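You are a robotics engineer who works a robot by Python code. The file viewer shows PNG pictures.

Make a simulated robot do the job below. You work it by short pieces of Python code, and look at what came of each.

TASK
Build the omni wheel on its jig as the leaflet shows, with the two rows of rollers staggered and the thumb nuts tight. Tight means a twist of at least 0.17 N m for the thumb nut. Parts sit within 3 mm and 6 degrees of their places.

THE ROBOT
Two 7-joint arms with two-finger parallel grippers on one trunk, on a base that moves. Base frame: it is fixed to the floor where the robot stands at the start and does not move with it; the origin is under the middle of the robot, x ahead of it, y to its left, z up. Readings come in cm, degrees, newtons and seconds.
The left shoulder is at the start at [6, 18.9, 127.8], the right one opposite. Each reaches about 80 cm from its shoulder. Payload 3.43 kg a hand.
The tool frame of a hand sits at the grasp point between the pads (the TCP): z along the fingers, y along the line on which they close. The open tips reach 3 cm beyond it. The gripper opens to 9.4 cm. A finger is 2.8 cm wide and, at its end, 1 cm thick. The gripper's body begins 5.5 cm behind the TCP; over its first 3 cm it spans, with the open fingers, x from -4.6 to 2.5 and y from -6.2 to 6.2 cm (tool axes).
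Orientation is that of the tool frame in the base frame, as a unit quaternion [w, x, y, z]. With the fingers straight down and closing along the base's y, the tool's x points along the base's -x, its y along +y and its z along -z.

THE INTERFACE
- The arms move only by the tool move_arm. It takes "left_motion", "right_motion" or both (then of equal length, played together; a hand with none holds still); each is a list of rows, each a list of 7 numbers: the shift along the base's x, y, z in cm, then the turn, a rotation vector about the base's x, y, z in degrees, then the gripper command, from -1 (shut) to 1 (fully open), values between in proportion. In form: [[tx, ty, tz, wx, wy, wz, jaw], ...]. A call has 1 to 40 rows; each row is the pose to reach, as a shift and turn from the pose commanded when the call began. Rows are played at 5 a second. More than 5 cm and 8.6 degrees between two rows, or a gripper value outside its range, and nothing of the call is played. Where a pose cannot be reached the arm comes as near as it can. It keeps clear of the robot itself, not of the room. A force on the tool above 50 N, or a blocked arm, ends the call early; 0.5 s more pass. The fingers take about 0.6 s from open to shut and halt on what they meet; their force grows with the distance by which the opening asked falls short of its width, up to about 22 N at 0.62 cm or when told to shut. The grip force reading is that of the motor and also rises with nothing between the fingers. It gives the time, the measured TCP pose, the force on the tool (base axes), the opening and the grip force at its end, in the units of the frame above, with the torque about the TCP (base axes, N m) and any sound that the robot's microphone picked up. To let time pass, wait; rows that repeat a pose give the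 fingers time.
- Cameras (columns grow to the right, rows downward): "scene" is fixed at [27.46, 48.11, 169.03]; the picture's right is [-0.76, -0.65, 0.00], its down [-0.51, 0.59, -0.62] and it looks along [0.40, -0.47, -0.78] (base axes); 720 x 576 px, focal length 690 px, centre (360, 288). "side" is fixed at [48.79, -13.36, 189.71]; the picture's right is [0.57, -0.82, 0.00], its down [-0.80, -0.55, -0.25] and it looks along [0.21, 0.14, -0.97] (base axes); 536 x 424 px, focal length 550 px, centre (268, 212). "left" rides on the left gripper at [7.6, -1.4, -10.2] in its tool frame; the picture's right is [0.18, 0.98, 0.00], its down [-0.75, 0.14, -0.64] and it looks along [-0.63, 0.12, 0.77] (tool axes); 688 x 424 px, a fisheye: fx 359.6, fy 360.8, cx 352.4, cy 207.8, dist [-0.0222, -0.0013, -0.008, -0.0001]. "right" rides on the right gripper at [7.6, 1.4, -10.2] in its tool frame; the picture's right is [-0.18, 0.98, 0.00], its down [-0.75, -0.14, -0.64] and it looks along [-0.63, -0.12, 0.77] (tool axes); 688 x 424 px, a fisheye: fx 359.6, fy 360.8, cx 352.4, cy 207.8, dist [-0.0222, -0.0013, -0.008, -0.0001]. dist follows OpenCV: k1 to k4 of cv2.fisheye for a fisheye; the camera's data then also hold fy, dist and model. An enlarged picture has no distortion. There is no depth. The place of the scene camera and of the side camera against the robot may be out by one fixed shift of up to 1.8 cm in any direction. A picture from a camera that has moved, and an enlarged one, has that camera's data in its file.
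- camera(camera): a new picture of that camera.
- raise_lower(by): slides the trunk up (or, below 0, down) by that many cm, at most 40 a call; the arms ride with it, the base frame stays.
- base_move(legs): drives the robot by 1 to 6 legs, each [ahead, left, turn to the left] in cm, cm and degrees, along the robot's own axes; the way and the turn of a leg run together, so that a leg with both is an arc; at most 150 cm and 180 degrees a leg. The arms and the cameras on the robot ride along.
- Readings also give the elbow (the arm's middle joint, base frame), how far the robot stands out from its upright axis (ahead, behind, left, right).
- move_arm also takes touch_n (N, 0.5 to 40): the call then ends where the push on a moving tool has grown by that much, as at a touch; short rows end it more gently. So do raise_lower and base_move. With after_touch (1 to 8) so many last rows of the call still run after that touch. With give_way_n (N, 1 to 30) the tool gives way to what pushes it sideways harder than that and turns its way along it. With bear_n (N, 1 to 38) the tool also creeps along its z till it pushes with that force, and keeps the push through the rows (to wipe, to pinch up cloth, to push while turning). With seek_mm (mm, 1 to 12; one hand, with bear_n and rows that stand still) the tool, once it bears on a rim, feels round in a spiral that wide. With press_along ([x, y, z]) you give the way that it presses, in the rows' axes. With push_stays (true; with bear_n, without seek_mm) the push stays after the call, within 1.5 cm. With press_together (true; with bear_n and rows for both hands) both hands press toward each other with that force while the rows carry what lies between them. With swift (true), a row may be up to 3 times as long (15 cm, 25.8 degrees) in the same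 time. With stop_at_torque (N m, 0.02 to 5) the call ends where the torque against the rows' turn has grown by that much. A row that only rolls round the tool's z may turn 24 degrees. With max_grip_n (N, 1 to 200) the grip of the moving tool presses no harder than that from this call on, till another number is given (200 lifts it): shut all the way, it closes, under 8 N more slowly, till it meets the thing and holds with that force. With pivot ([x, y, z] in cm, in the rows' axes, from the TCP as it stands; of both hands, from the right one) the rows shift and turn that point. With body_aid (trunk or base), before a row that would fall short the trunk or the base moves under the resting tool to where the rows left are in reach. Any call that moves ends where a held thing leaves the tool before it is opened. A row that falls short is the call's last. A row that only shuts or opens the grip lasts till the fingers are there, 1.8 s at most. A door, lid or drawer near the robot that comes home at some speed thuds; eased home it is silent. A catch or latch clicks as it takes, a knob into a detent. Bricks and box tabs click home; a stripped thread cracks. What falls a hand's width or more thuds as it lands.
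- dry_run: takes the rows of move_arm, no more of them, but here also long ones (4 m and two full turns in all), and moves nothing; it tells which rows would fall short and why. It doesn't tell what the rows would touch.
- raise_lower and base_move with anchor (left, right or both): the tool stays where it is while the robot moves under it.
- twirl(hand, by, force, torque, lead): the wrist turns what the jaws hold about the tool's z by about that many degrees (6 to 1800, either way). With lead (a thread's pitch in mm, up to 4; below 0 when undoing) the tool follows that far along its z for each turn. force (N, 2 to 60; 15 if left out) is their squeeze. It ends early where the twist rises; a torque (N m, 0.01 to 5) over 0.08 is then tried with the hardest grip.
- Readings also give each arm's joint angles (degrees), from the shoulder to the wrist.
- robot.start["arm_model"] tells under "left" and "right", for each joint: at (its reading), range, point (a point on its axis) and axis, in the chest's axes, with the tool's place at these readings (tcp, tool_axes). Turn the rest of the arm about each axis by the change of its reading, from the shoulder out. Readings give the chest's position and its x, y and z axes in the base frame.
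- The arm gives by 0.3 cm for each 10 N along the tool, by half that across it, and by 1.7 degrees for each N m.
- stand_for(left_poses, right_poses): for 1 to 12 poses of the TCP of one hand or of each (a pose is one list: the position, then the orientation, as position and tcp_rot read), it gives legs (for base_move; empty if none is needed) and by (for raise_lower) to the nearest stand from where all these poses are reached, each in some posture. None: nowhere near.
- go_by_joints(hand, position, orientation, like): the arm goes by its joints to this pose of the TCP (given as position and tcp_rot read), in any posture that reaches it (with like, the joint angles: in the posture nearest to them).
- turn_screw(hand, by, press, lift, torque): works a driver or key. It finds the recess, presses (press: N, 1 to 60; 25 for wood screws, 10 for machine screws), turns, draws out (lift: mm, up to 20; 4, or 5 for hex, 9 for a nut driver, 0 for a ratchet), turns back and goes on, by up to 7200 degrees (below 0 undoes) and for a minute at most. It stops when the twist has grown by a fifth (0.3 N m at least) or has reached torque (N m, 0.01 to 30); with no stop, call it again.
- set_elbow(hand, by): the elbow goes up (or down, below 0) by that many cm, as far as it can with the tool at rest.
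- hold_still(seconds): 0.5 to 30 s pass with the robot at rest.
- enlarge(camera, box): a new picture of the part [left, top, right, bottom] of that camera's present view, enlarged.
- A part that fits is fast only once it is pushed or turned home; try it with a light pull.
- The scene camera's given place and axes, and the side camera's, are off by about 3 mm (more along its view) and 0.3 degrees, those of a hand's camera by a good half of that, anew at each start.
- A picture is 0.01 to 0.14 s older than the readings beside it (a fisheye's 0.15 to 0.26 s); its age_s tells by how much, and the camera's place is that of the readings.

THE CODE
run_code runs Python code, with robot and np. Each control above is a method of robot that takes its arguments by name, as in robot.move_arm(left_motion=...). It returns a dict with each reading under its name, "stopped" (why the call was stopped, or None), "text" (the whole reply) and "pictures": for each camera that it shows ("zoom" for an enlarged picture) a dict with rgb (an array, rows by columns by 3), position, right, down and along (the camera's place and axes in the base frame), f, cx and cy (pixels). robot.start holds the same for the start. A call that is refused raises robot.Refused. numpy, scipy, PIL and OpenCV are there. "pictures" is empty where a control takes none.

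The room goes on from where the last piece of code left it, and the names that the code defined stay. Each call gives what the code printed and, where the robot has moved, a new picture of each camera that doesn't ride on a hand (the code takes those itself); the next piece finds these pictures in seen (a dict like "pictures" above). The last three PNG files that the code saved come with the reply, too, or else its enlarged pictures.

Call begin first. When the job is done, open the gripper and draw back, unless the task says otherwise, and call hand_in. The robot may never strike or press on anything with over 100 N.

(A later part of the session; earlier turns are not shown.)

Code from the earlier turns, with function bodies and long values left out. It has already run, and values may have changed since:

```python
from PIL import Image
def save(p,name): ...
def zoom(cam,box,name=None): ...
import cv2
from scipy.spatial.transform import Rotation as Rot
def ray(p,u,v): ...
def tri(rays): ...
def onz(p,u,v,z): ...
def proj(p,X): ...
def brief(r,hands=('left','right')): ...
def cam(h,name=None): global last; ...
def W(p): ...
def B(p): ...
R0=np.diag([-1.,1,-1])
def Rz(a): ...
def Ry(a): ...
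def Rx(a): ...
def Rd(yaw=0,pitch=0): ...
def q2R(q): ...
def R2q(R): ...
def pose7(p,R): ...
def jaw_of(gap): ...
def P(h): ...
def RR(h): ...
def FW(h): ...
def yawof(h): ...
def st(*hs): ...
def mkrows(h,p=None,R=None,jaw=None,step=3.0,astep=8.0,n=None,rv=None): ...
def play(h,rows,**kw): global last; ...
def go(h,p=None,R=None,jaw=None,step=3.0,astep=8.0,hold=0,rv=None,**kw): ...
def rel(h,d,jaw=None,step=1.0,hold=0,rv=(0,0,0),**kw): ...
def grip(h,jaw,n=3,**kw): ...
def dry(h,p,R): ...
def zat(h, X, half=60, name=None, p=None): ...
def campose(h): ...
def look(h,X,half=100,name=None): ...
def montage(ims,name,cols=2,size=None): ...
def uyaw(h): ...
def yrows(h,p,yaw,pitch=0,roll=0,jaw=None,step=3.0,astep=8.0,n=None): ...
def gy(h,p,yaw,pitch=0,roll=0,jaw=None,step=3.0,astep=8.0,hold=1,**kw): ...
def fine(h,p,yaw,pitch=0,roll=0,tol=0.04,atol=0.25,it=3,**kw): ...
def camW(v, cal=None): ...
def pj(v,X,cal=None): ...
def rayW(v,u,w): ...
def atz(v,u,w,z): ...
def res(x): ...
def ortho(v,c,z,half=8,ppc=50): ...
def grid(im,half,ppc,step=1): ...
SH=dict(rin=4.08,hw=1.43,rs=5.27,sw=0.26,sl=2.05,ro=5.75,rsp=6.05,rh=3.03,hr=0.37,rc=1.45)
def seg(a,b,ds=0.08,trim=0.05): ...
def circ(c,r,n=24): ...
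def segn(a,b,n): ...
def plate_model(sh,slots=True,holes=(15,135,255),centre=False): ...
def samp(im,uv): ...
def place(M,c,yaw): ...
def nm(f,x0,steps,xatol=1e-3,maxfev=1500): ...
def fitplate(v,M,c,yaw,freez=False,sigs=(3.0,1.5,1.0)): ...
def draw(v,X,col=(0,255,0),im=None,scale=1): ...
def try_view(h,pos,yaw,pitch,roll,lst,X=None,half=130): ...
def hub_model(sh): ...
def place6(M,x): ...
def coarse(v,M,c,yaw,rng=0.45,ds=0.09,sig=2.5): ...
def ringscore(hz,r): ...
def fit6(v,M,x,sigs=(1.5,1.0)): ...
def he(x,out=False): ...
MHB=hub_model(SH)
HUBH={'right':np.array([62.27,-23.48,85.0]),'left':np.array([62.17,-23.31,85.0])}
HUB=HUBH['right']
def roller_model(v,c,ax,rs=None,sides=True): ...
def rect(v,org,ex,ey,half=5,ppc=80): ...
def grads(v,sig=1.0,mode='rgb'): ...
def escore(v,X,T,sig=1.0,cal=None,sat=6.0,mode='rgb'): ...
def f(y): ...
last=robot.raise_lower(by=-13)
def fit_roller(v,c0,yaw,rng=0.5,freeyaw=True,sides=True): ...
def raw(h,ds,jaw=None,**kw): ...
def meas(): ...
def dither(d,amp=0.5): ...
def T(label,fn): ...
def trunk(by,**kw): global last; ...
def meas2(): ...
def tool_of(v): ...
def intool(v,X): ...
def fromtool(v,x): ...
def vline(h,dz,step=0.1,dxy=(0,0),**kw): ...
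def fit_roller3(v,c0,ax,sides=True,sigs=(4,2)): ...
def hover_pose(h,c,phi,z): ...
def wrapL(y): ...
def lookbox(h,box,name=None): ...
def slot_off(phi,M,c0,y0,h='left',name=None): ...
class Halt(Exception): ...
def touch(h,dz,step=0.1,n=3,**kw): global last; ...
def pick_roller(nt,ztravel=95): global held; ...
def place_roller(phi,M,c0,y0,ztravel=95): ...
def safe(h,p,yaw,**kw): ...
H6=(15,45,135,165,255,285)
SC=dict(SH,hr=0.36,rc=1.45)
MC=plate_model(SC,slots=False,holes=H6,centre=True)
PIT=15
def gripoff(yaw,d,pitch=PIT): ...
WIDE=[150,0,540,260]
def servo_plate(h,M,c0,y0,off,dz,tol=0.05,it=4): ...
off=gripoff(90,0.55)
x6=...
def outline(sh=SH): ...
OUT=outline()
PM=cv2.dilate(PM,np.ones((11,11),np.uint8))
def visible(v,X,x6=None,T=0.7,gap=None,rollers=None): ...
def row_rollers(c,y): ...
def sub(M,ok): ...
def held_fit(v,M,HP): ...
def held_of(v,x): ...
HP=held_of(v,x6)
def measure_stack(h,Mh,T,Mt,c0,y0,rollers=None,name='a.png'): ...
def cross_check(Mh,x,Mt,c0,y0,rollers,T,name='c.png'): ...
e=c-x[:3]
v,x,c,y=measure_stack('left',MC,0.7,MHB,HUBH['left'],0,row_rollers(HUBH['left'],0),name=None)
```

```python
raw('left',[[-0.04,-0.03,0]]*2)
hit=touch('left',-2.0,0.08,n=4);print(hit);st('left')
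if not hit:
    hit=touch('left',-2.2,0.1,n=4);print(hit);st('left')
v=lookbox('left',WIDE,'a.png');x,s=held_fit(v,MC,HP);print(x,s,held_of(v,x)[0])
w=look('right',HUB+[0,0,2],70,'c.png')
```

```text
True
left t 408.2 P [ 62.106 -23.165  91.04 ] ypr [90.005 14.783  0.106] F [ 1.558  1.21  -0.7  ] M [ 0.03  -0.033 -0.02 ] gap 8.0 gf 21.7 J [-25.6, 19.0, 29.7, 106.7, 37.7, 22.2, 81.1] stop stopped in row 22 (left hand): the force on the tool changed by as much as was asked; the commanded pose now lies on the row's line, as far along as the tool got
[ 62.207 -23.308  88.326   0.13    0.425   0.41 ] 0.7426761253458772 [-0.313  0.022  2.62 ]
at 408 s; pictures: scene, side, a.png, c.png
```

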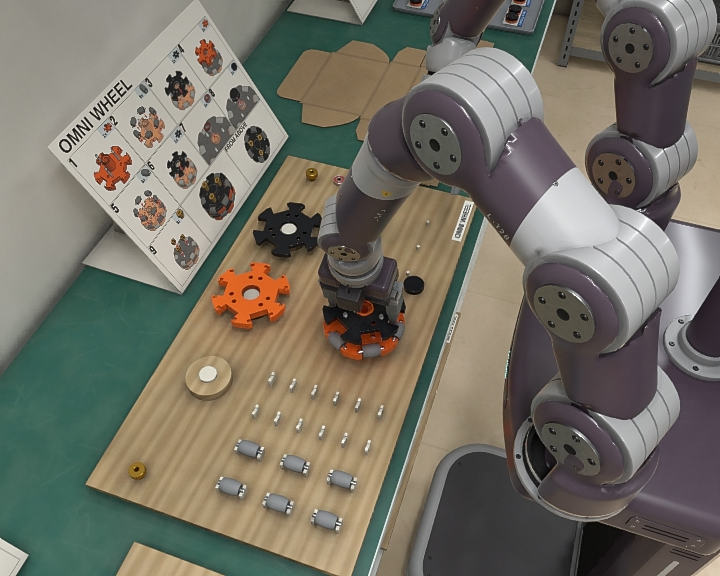

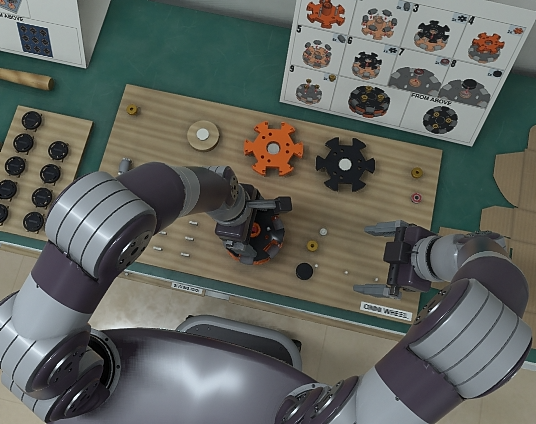

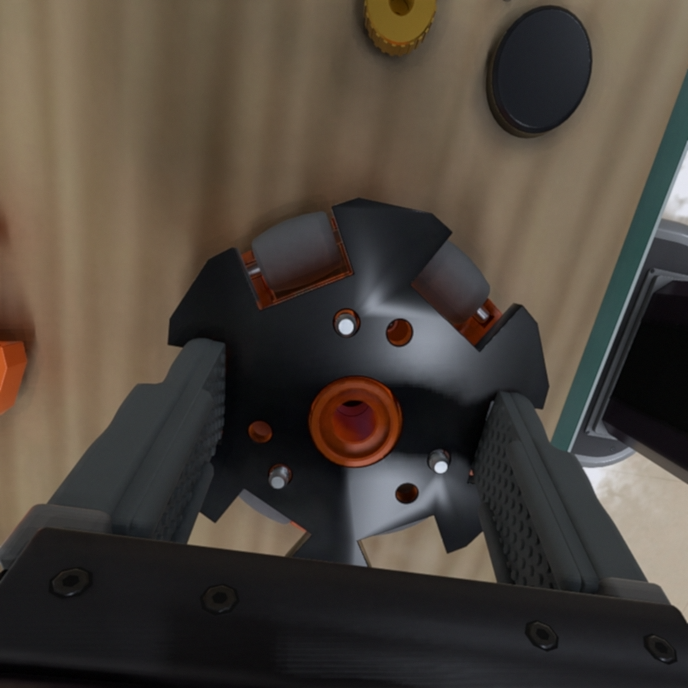

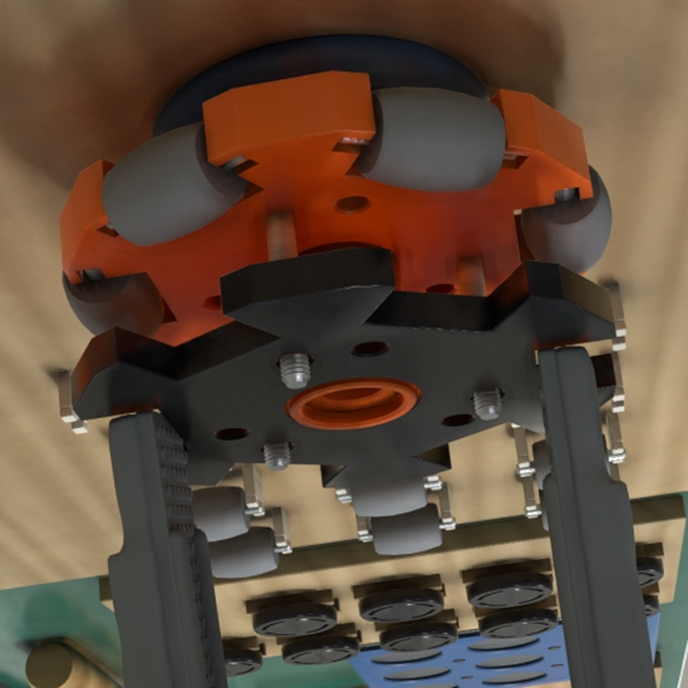

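```python
def meanF(h,sec=0.8):
    global last
    last=robot.hold_still(seconds=sec);return W(last[h+'_mean force'])
def guided(h,zgoal,n=5,fz=2.0,it=6,step=0.1):
    for i in range(it):
        F=meanF(h);print('  z',P(h)[2],'F',F)
        if F[2]>fz or P(h)[2]<zgoal+0.05: break
        d=np.clip(F[:2]*0.025,-0.08,0.08)
        if np.linalg.norm(d)>0.02: raw(h,[[d[0],d[1],0]]*2)
        z0=P(h)[2];hit=touch(h,zgoal-z0,step,n)
        if not hit or abs(P(h)[2]-z0)<0.1: break
    print('  end z',P(h)[2],'F',meanF(h))
guided('left',88.6)
v=lookbox('left',WIDE,'a.png');x,s=held_fit(v,MC,HP);print(x,s,held_of(v,x)[0])
w=look('right',HUB+[0,0,1],70,'c.png')
```

```text
z 91.04 F [ 0.849  0.943 -0.7  ]
  z 88.9 F [ 0.224  0.481 -0.07 ]
  end z 88.9 F [-0.318  0.202 -0.01 ]
[ 62.216 -23.404  86.134   0.132   0.174  -0.655] 0.6395665877158391 [-0.332  0.015  2.654]
at 418 s; pictures: scene, side, a.png, c.png
```

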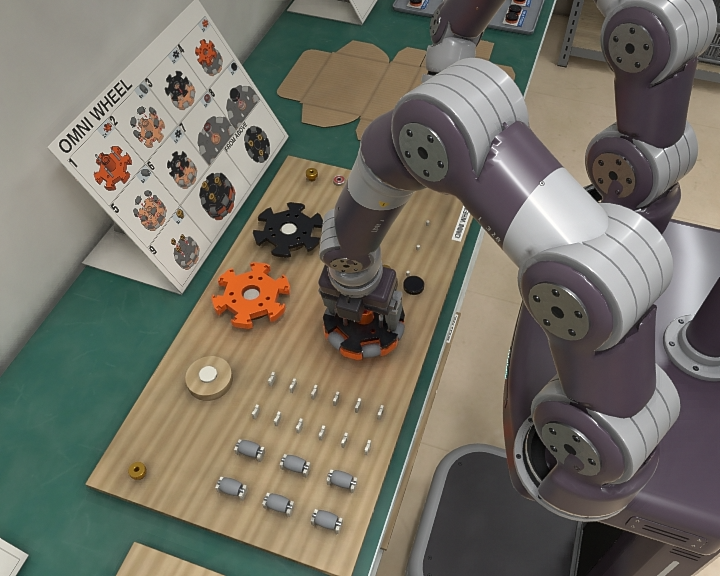

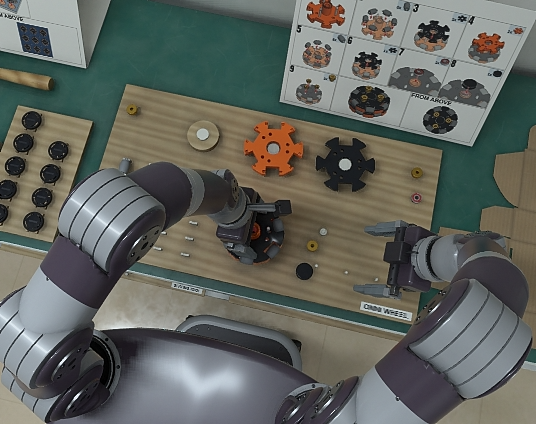

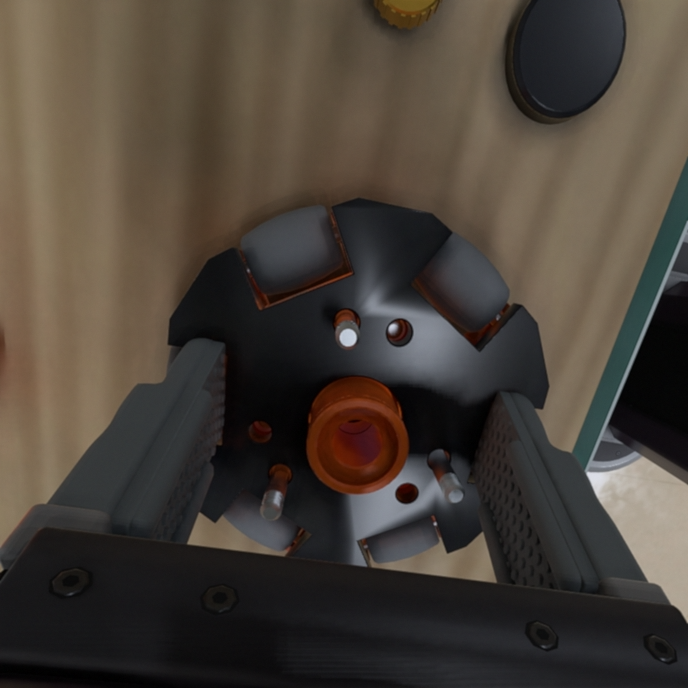

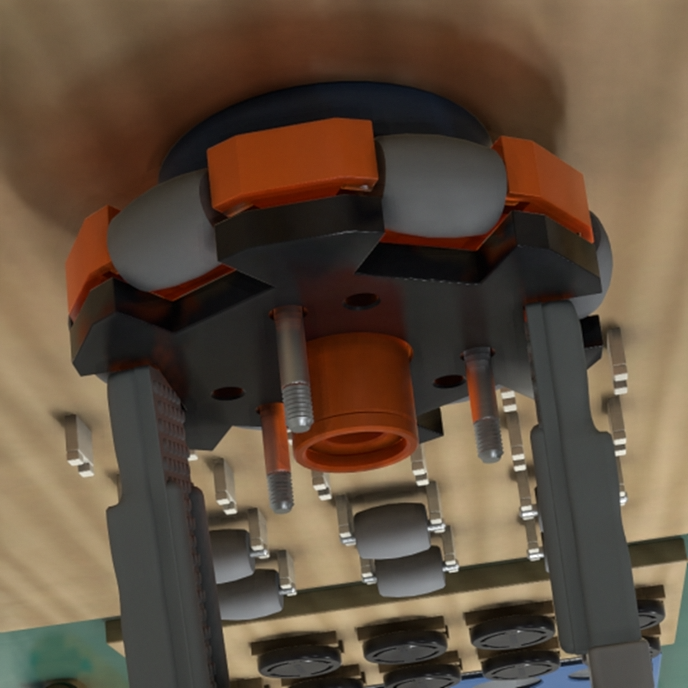

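```python
raw('left',[[0,0,0.04]])
grip('left',jaw_of(8.7),n=4);print(last['text'][-200:] if 'sound' in last['text'] else '')
raw('left',[[0,0,z] for z in (0.3,0.6,1,2,3,4,5,6,6,6)])
C1=HUBH['left']+[0,0,0.7]
v=lookbox('left',WIDE)
c,y,s=fitplate(v,MC,coarse(v,MC,C1,0,0.27),0,True);x,s=fit6(v,MC,np.r_[c,y,0,0]);print(x,s)
Image.fromarray(draw(v,place6(MC,x)[0])).save('a.png')
w=look('right',HUB+[0,0,1],60,'c.png')
```

```text
[ 62.195 -23.303  85.921  -0.527  -0.198  -0.421] 0.6376590475938323
at 421 s; pictures: scene, side, a.png, c.png
```

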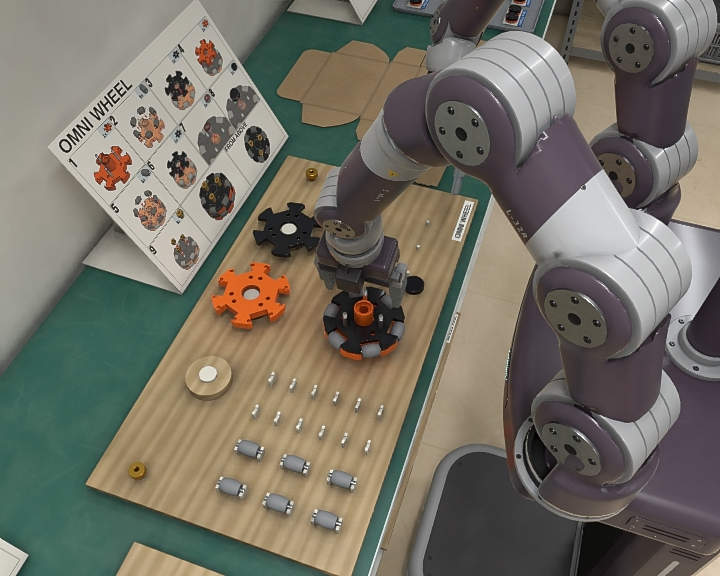

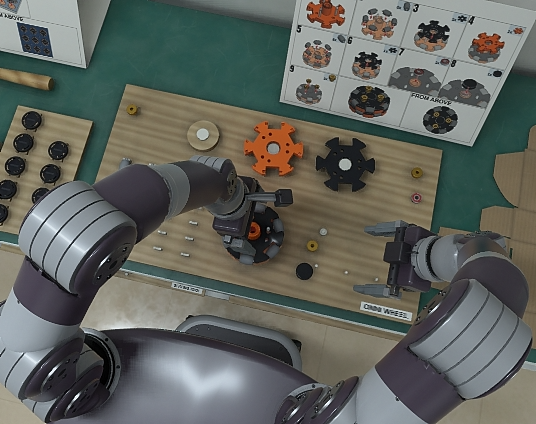

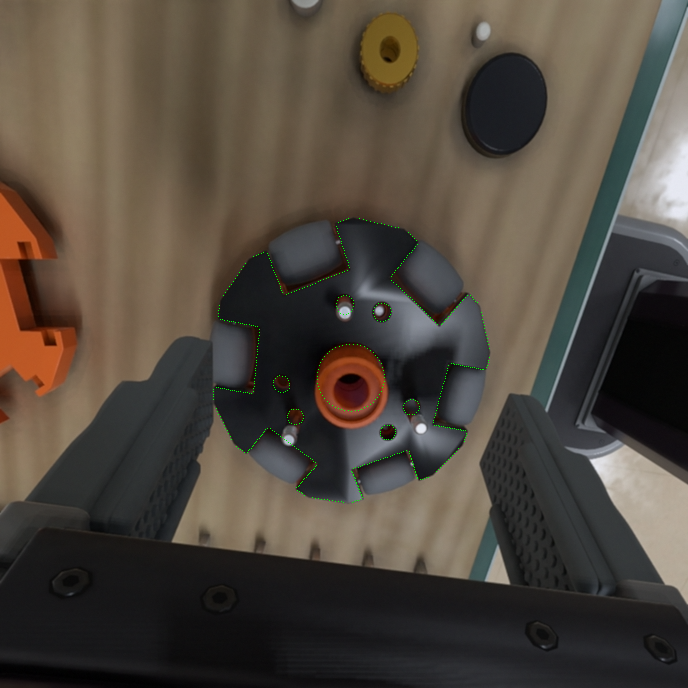

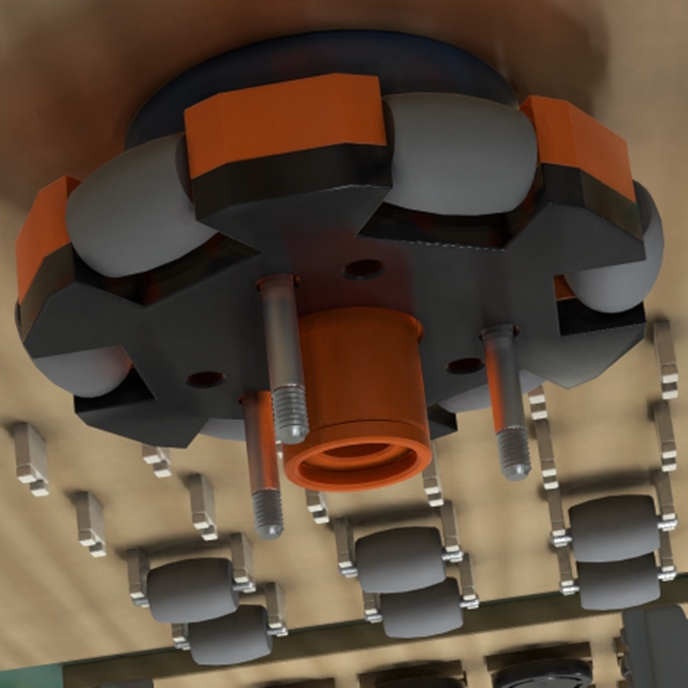

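```python
OC=np.array([80.65,-23.35,84.4])
MO=plate_model(SC,slots=True,holes=H6,centre=True)
safe('left',[70,-22,97],45,hold=0)
vo=[]
for pos,yaw,pitch in (([79,-23.3,93],0,0),([74,-23.3,93],0,-20)):
    safe('left',pos,yaw,pitch=pitch,hold=2);vo.append(look('left',OC,130))
z=zoom('scene',[310,275,430,371],'c.png')
ims=[]
for v in vo:
    best=max((fitplate(v,MO,coarse(v,MO,OC,y0,0.36),y0,True) for y0 in (0,30,60,90)),key=lambda r:r[2]);print(best)
    im=draw(v,place(MO,*best[:2])[0]);X=place(MO,*best[:2])[0];X=X[X[:,0]<best[0][0]-4.9]
    im=draw(v,X-[0,0,1.3],(255,255,0),im);ims.append(im)
montage(ims,'a.png',2)
```

```text
(array([ 80.619, -23.347,  84.507]), np.float64(10.19616781190202), np.float64(0.6639830853916048))
(array([ 80.564, -23.335,  84.326]), np.float64(10.141917474821652), np.float64(0.6870752532705102))
at 426 s; pictures: scene, side, c.png, a.png
```

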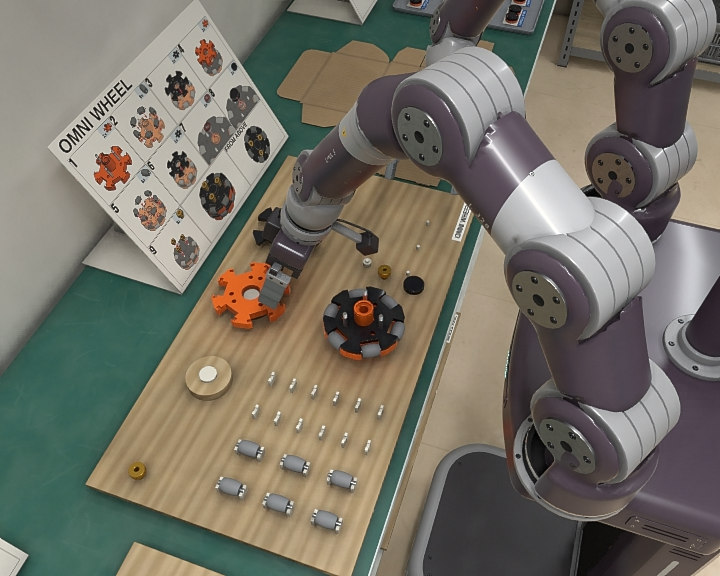

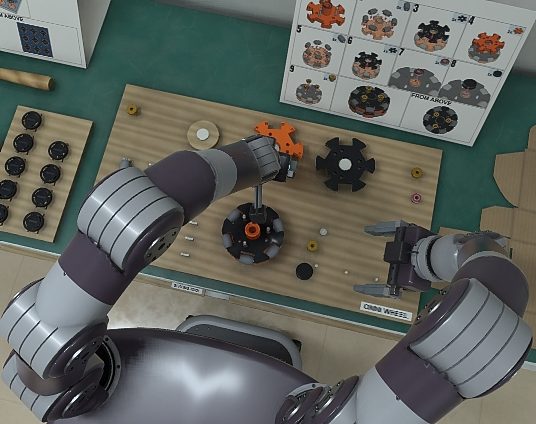

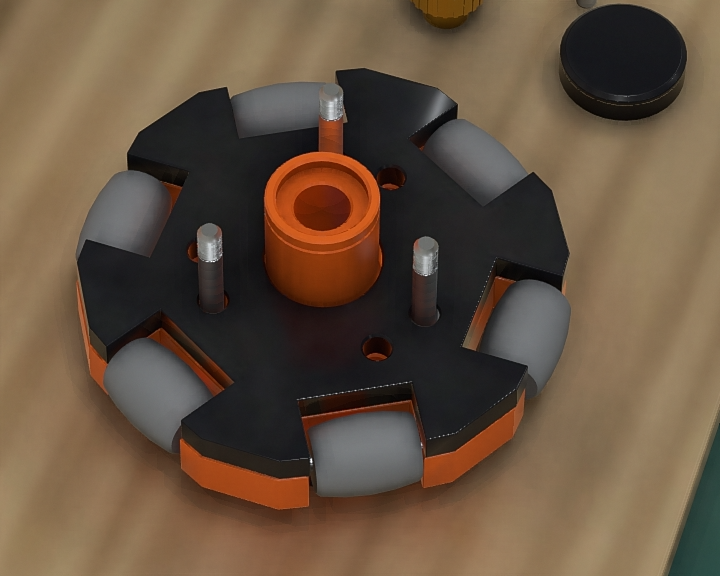

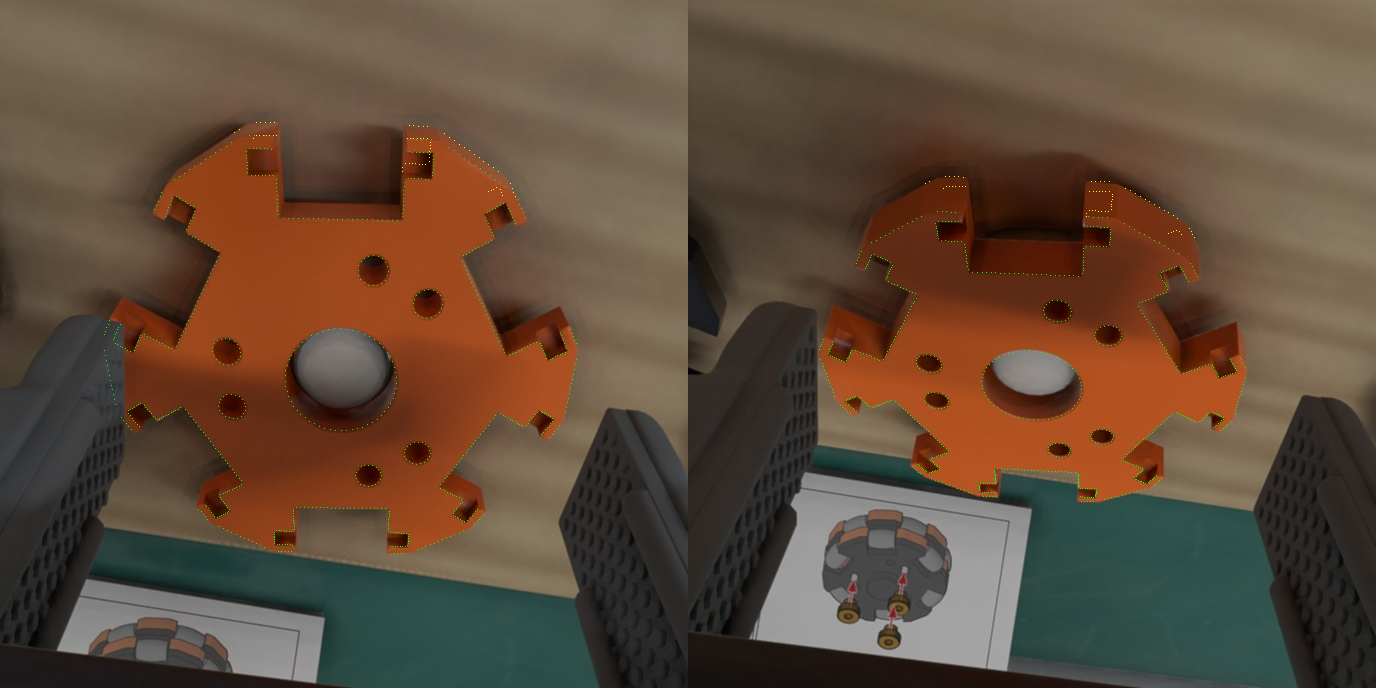

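```python
def pick_plate(h,M,c0,y0,gyaw,d=0.55,pitch=PIT):
    off=gripoff(gyaw,d,pitch)
    safe(h,c0+off+[0,0,7],gyaw,pitch=pitch,jaw=jaw_of(9.0),hold=0)
    safe(h,c0+off+[0,0,1.3],gyaw,pitch=pitch,step=1.5,hold=2);st(h)
    v,c,y,e=servo_plate(h,M,c0,y0,off,1.0)
    hit=touch(h,-1.0+e[2],0.1)
    if hit: save(lookbox(h,WIDE),'a.png');st(h);raise Halt('touched on the way into the pockets')
    v,c,y,e=servo_plate(h,M,c0,y0,off,0,tol=0.1,it=1)
    grip(h,-1,n=4,max_grip_n=20);st(h)
    if abs(last[h+'_finger_gap']-8.0)>0.15: raise Halt('gap')
    vline(h,2.0,0.2);st(h)
    v=lookbox(h,WIDE);c1=fromtool(v,(-off)@Rd(gyaw,pitch))
    c,y,s=fitplate(v,M,c1,y0,True);x6,s=fit6(v,M,np.r_[c,y,0,0]);print(c1,x6,s)
    Image.fromarray(draw(v,place6(M,x6)[0])).save('a.png')
    return held_of(v,x6)
OC=np.array([80.6,-23.34,84.42])
safe('left',[74,-23.3,97],0,hold=0)
HP=pick_plate('left',MO,OC,10.2,100.2)
print(HP[0])
```

```text
Traceback (most recent call last):
  File "code51", line 19, in <module>
    HP=pick_plate('left',MO,OC,10.2,100.2)
  File "code51", line 4, in pick_plate
    safe(h,c0+off+[0,0,7],gyaw,pitch=pitch,jaw=jaw_of(9.0),hold=0)
    ~~~~^^^^^^^^^^^^^^^^^^^^^^^^^^^^^^^^^^^^^^^^^^^^^^^^^^^^^^^^^^
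  File "code37", line 9, in safe
    if 'every row' not in t: raise Halt('reach: '+t[:300])
                             ^^^^^^^^^^^^^^^^^^^^^^^^^^^^^
Halt: reach: left hand would fall short: row 5, 6, 7 (row 5: joint 6 at its end (1 is at the shoulder); short by 0.6 cm and 7.0 degrees; another posture of the arm reaches the last pose; with body_aid the robot looks for a place from which the rows are in reach)
at 427 s; pictures: scene, side
```

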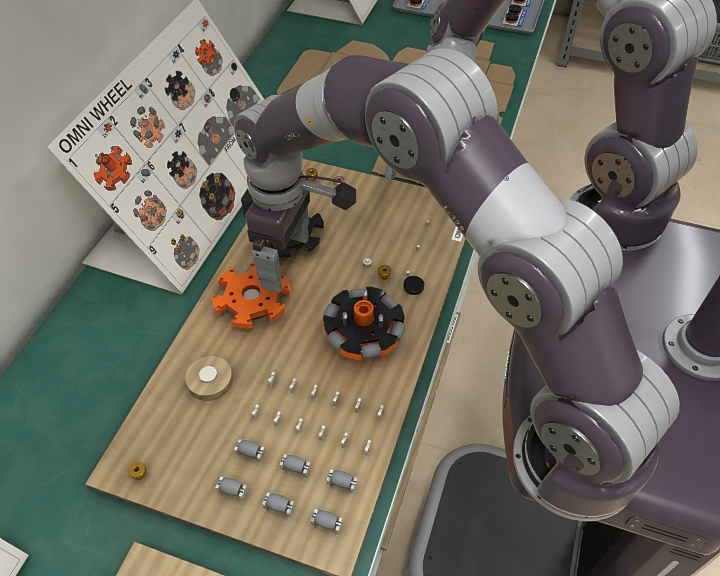

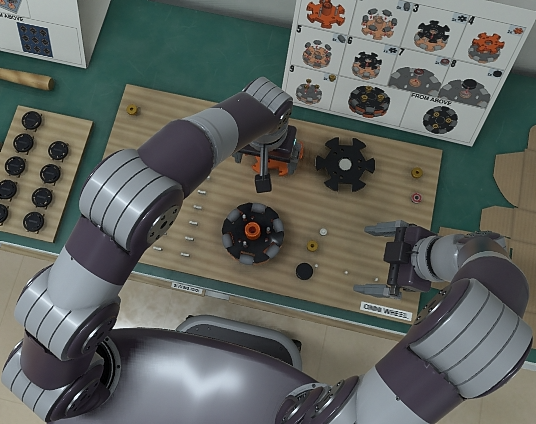

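```python
safe('left',[72,-23.3,95],100.2,hold=0)
safe('left',[74,-23.3,94],100.2,pitch=PIT,hold=0)
HP=pick_plate('left',MO,OC,10.2,100.2)
print(HP[0])
```

```text
left t 433.7 P [ 80.512 -23.053  88.48 ] ypr [99.817 15.17  -0.196] F [ 0.706 -0.389  0.   ] M [0.004 0.009 0.   ] gap 9.01 gf 0.1 J [-16.8, 50.6, 14.4, 69.2, 21.0, 40.5, 101.4] stop None
  plate [ 80.64  -23.329  84.33 ] 10.07 0.7 err [ 0.095 -0.018 -0.275]
  plate [ 80.643 -23.199  84.298] 9.91 0.7 err [-0.016  0.008 -0.088]
  plate [ 80.716 -23.262  84.34 ] 10.06 0.62 err [ 0.022  0.049 -0.009]
left t 438.1 P [ 80.679 -23.173  87.12 ] ypr [99.811 15.016 -0.241] F [0.612 0.725 0.4  ] M [-0.007 -0.019 -0.02 ] gap 8.07 gf 22.5 J [-16.9, 52.3, 14.7, 68.3, 21.2, 39.5, 101.1] stop None
left t 440.3 P [ 80.737 -23.11   89.   ] ypr [99.824 15.071 -0.138] F [ 0.297  0.205 -0.7  ] M [ 0.035  0.007 -0.02 ] gap 8.07 gf 22.4 J [-16.9, 50.3, 14.0, 69.1, 20.4, 41.4, 102.1] stop None
[ 80.781 -23.279  86.202] [ 80.771 -23.213  86.249  10.114   0.458   0.058] 0.5652381931602432
[-0.389 -0.002  2.653]
at 440 s; pictures: scene, side, a.png
```

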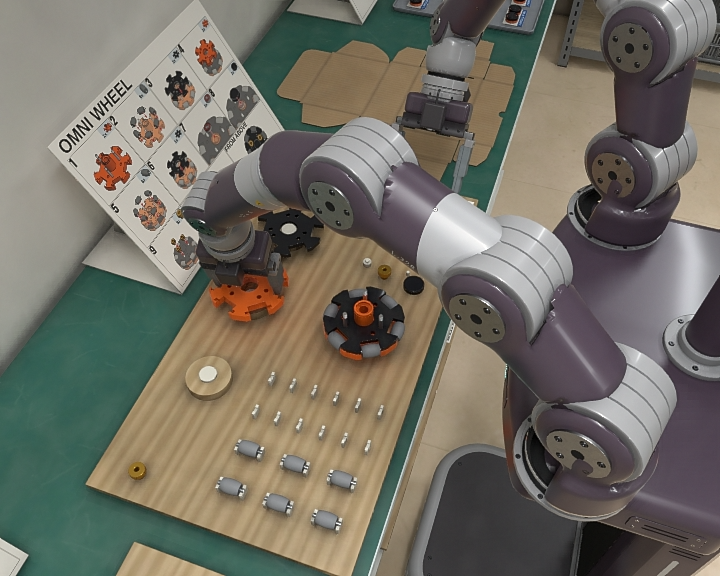

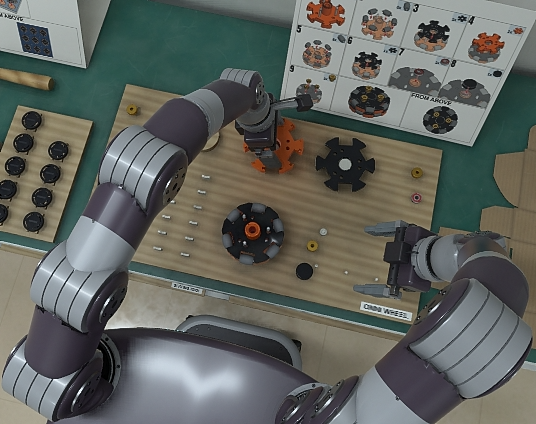

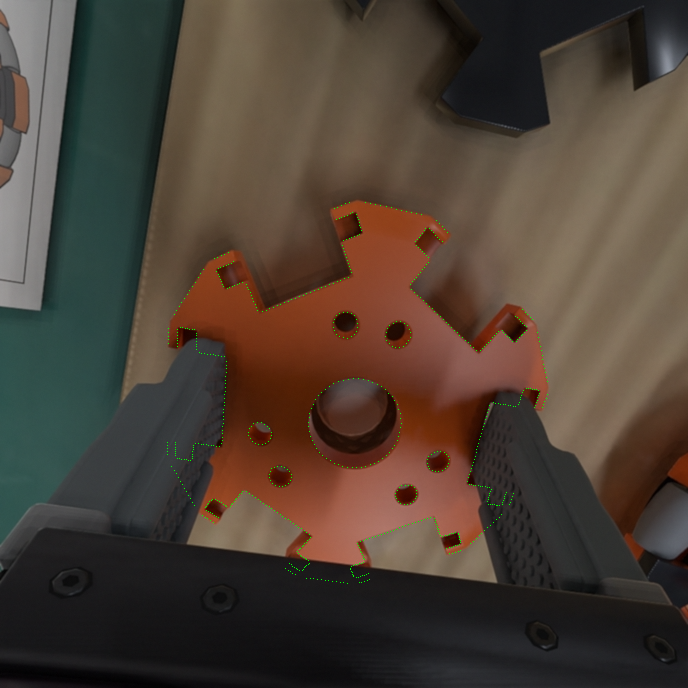

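```python
def stack_model(sh,slots,zrel,dy):
    # plate on top of the stack (own yaw = model yaw), hub studs and post given relative to it
    Pm,Tm=plate_model(sh,slots,H6,False);Ps=[Pm];Ts=[Tm]
    for a in (45,165,285):
        p,t=circ(Rz(a-dy)@np.array([3.0,0,SH['sz']-zrel]),SH['sr'],40);Ps.append(p);Ts.append(t)
    p,t=circ([0,0,SH['hz']-zrel],SH['hri'],90);Ps.append(p);Ts.append(t)
    p,t=circ([0,0,2.92-zrel],0.70,60);Ps.append(p);Ts.append(t)
    return np.vstack(Ps),np.vstack(Ts)
def tcp_for(c,yaw):
    R=Rz(yaw)@HP[1].T;e=Rot.from_matrix(R@R0).as_euler('ZYX',degrees=True)
    return np.array(c)-R@HP[0],e
def plate_to(h,c,yaw,**kw):
    p,e=tcp_for(c,yaw);y=e[0]+360*round((uyaw(h)-e[0])/360)
    safe(h,p,y,pitch=e[1],roll=e[2],**kw)
safe('left',P('left')+[0,0,6],100,pitch=PIT,step=2,hold=0)
plate_to('left',[62.17,-23.31,92.5],30,step=2,hold=0)
plate_to('left',[62.17,-23.31,90.7],30,step=1,hold=2);st('left')
MS1=stack_model(SC,False,0.7,0)
v,x,c,y=measure_stack('left',MO,1.3,MS1,C1,0,None)
```

```text
left t 444.8 P [ 61.851 -23.021  93.37 ] ypr [119.592  14.995  -0.644] F [-0.392  0.909 -1.1  ] M [-0.032  0.002  0.02 ] gap 8.07 gf 21.9 J [-29.1, 11.9, 29.9, 112.6, 30.5, 14.1, 120.1] stop None
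held [ 61.954 -23.058  90.603  29.92   -0.151   0.134] 0.72 | target [ 62.069 -23.242  85.631] -0.5 0.61 n 165 | err [ 0.115 -0.184 -4.972] -30.42
at 445 s; pictures: scene, side, a.png
```

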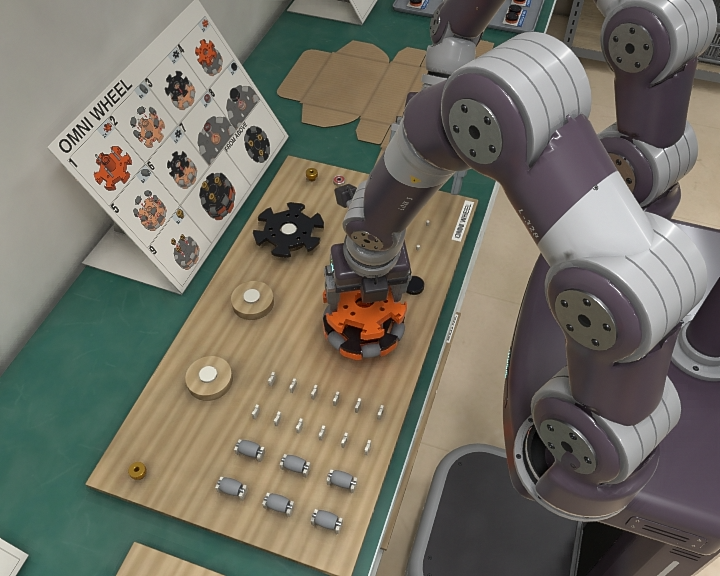

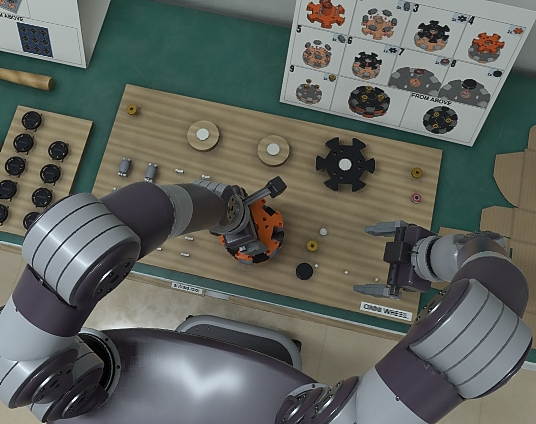

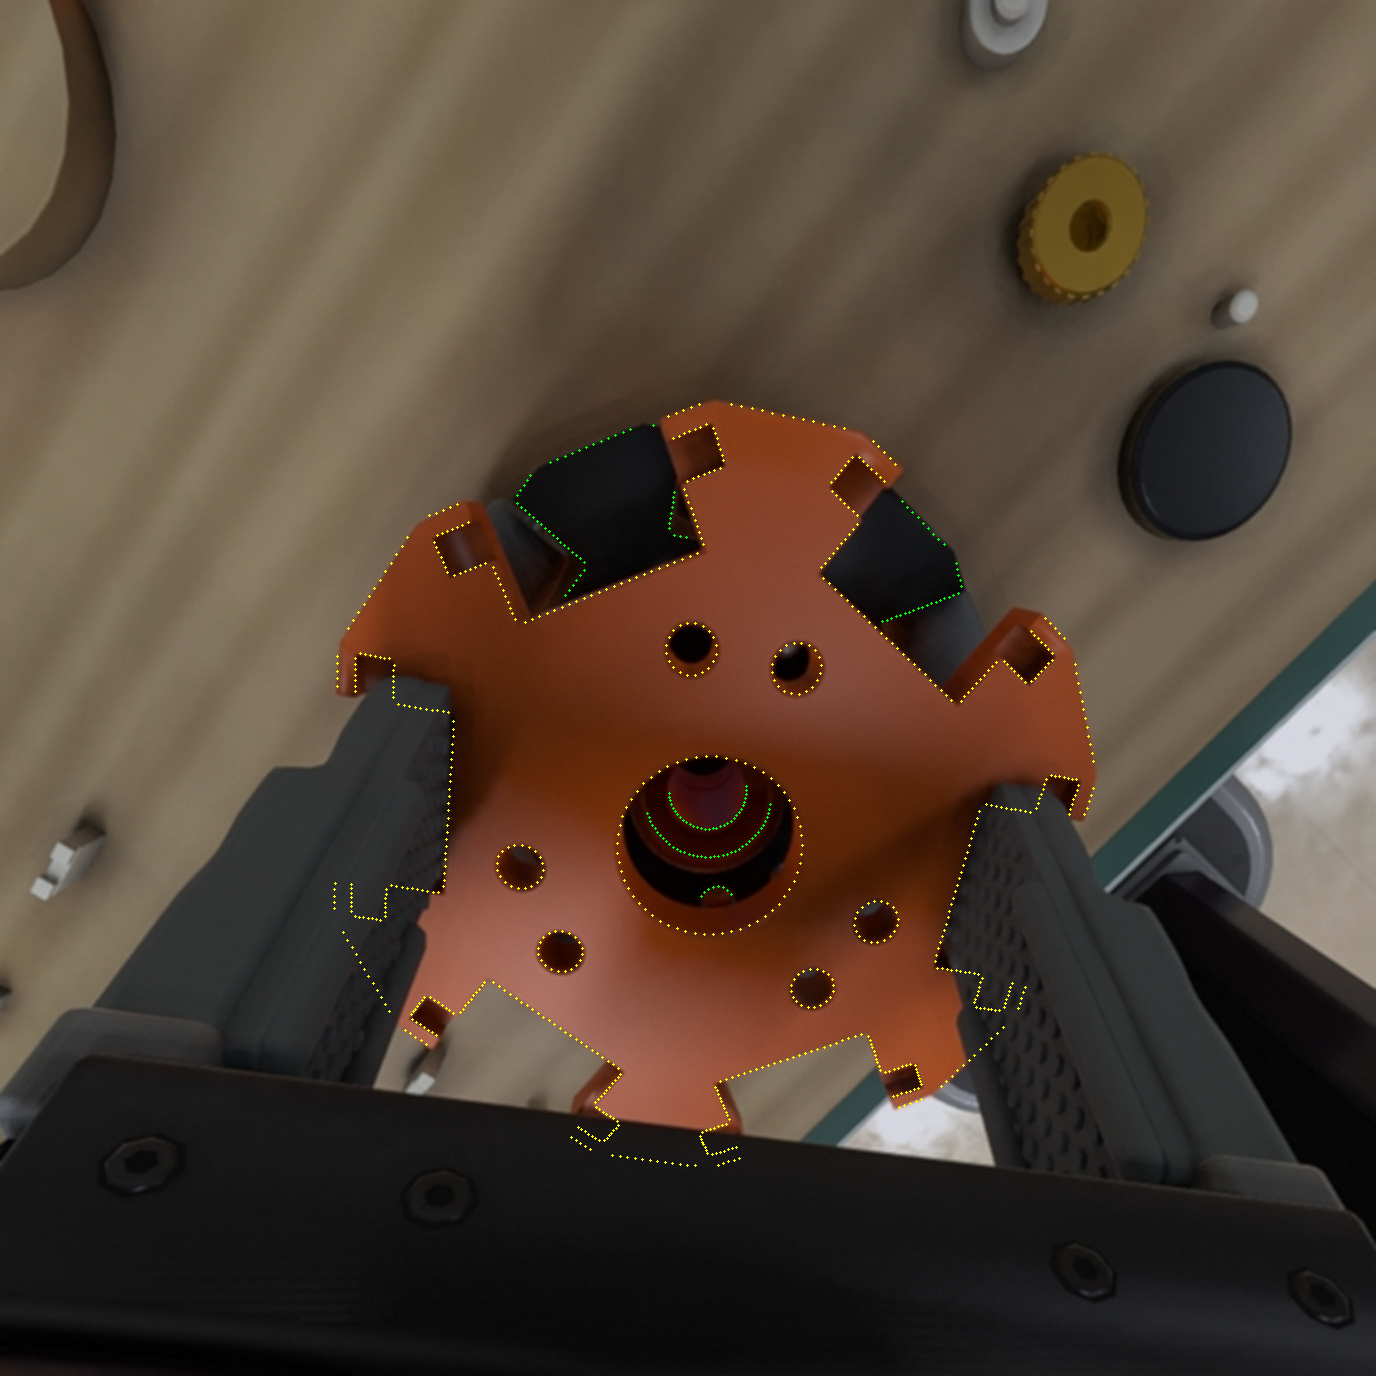

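```python
e=c-x[:3]
raw('left',[[e[0],e[1],-0.3]]*3)
v,x,c,y=measure_stack('left',MO,1.3,MS1,C1,0,None,name=None);save(v,'b.png')
e=c-x[:3]
if np.linalg.norm(e[:2])>0.04: raw('left',[[e[0],e[1],0]]*3)
hit=touch('left',-1.5,0.08,n=4);print(hit);st('left')
v=lookbox('left',WIDE,'a.png');x,s=held_fit(v,MO,HP);print(x,s,held_of(v,x)[0])
w=look('right',HUB+[0,0,2],70,'c.png')
```

```text
held [ 62.075 -23.258  90.347  29.913  -0.159   0.106] 0.73 | target [ 62.205 -23.266  85.754] -0.42 0.6 n 172 | err [ 0.13  -0.008 -4.594] -30.33
False
left t 450.5 P [ 62.275 -23.2    91.41 ] ypr [119.592  14.995  -0.644] F [ 0.036  0.631 -0.9  ] M [ 0.006 -0.013  0.01 ] gap 8.07 gf 21.8 J [-29.2, 13.1, 34.1, 109.4, 35.3, 12.3, 115.2] stop None
[ 62.277 -23.431  88.754  30.013  -0.032   0.205] 0.7360820776813468 [-0.383 -0.006  2.67 ]
at 451 s; pictures: scene, side, b.png, a.png, c.png
```

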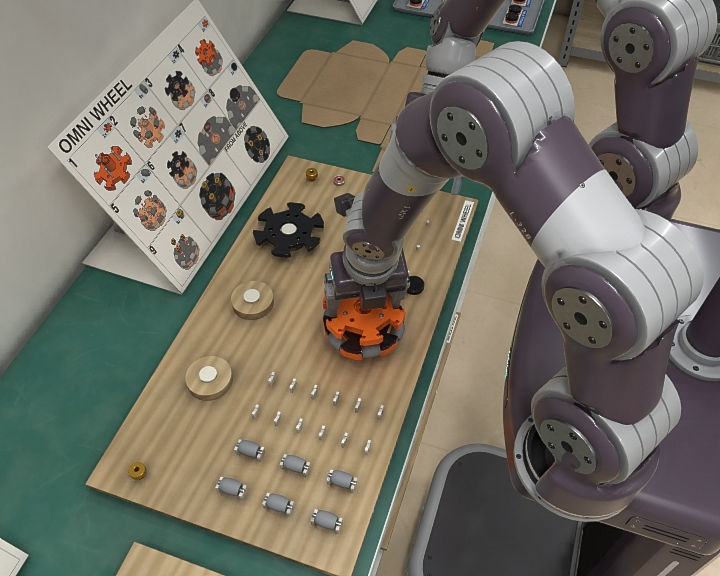

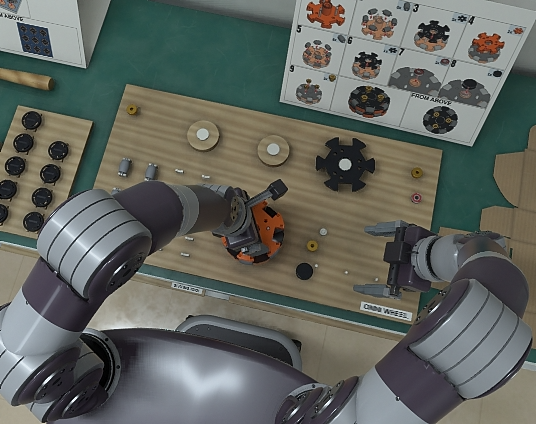

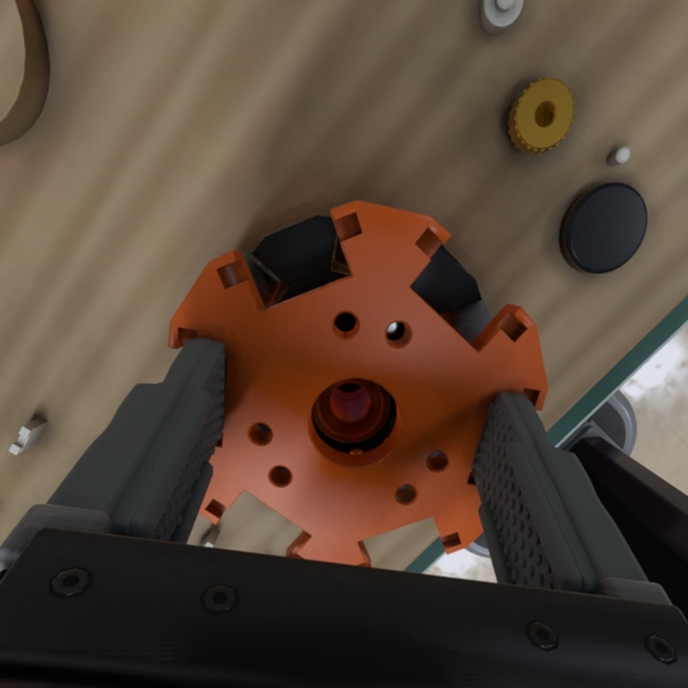

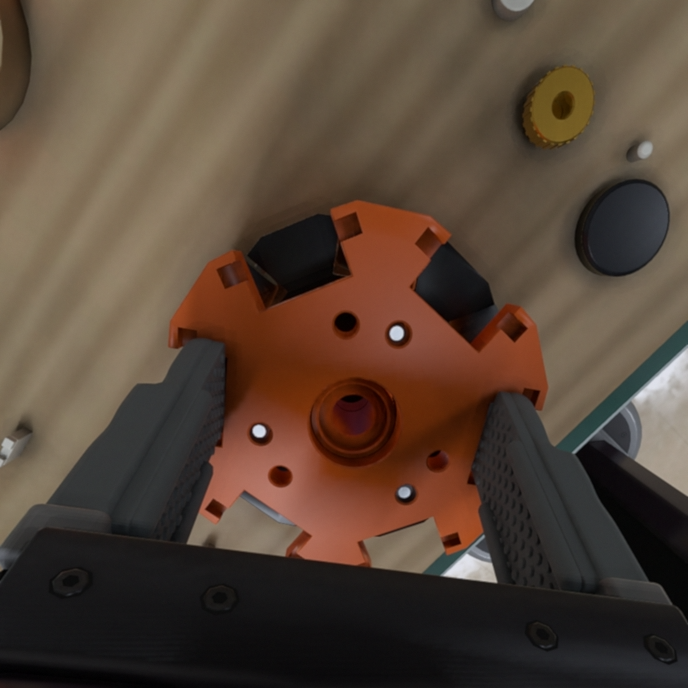

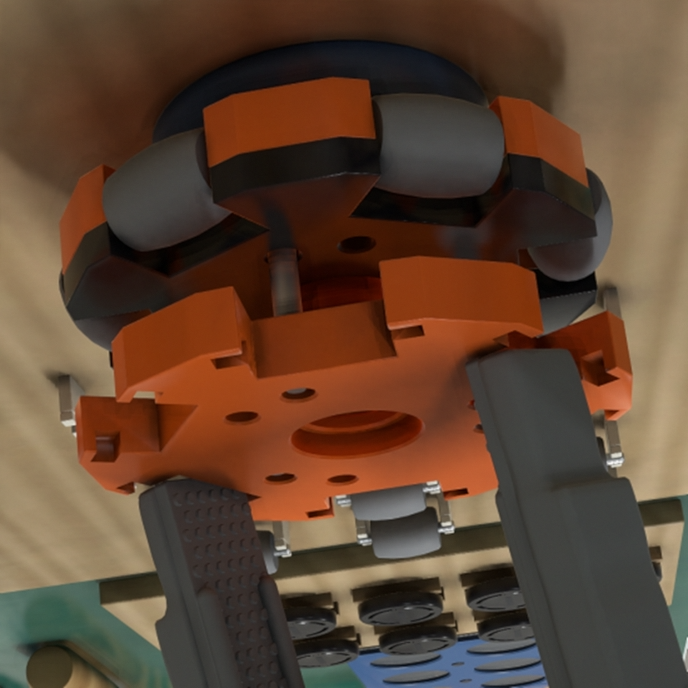

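```python
guided('left',89.3)
v=lookbox('left',WIDE);x,s=held_fit(v,MO,HP);print(x,s,held_of(v,x)[0])
if x[2]<87.25:
    grip('left',jaw_of(8.8),n=4)
    raw('left',[[0,0,z] for z in (0.3,0.6,1,2,3,4,5,6,6,6)])
    C2=HUBH['left']+[0,0,2.0]
    v=lookbox('left',WIDE)
    c,y,s=fitplate(v,MO,coarse(v,MO,C2,30,0.27),30,True);x,s=fit6(v,MO,np.r_[c,y,0,0]);print(x,s)
    Image.fromarray(draw(v,place6(MO,x)[0])).save('a.png')
w=look('right',HUB+[0,0,1],60,'c.png')
```

```text
z 91.46 F [ 0.345  0.326 -0.79 ]
  z 89.77 F [-0.07   0.717  0.04 ]
  end z 89.77 F [0.115 0.073 0.08 ]
[ 62.153 -23.284  87.037  29.842  -0.393   0.241] 0.6867933407440459 [-0.378  0.002  2.642]
[ 62.18  -23.361  87.123  29.953   0.643   0.224] 0.74090879172945
at 462 s; pictures: scene, side, a.png, c.png
```

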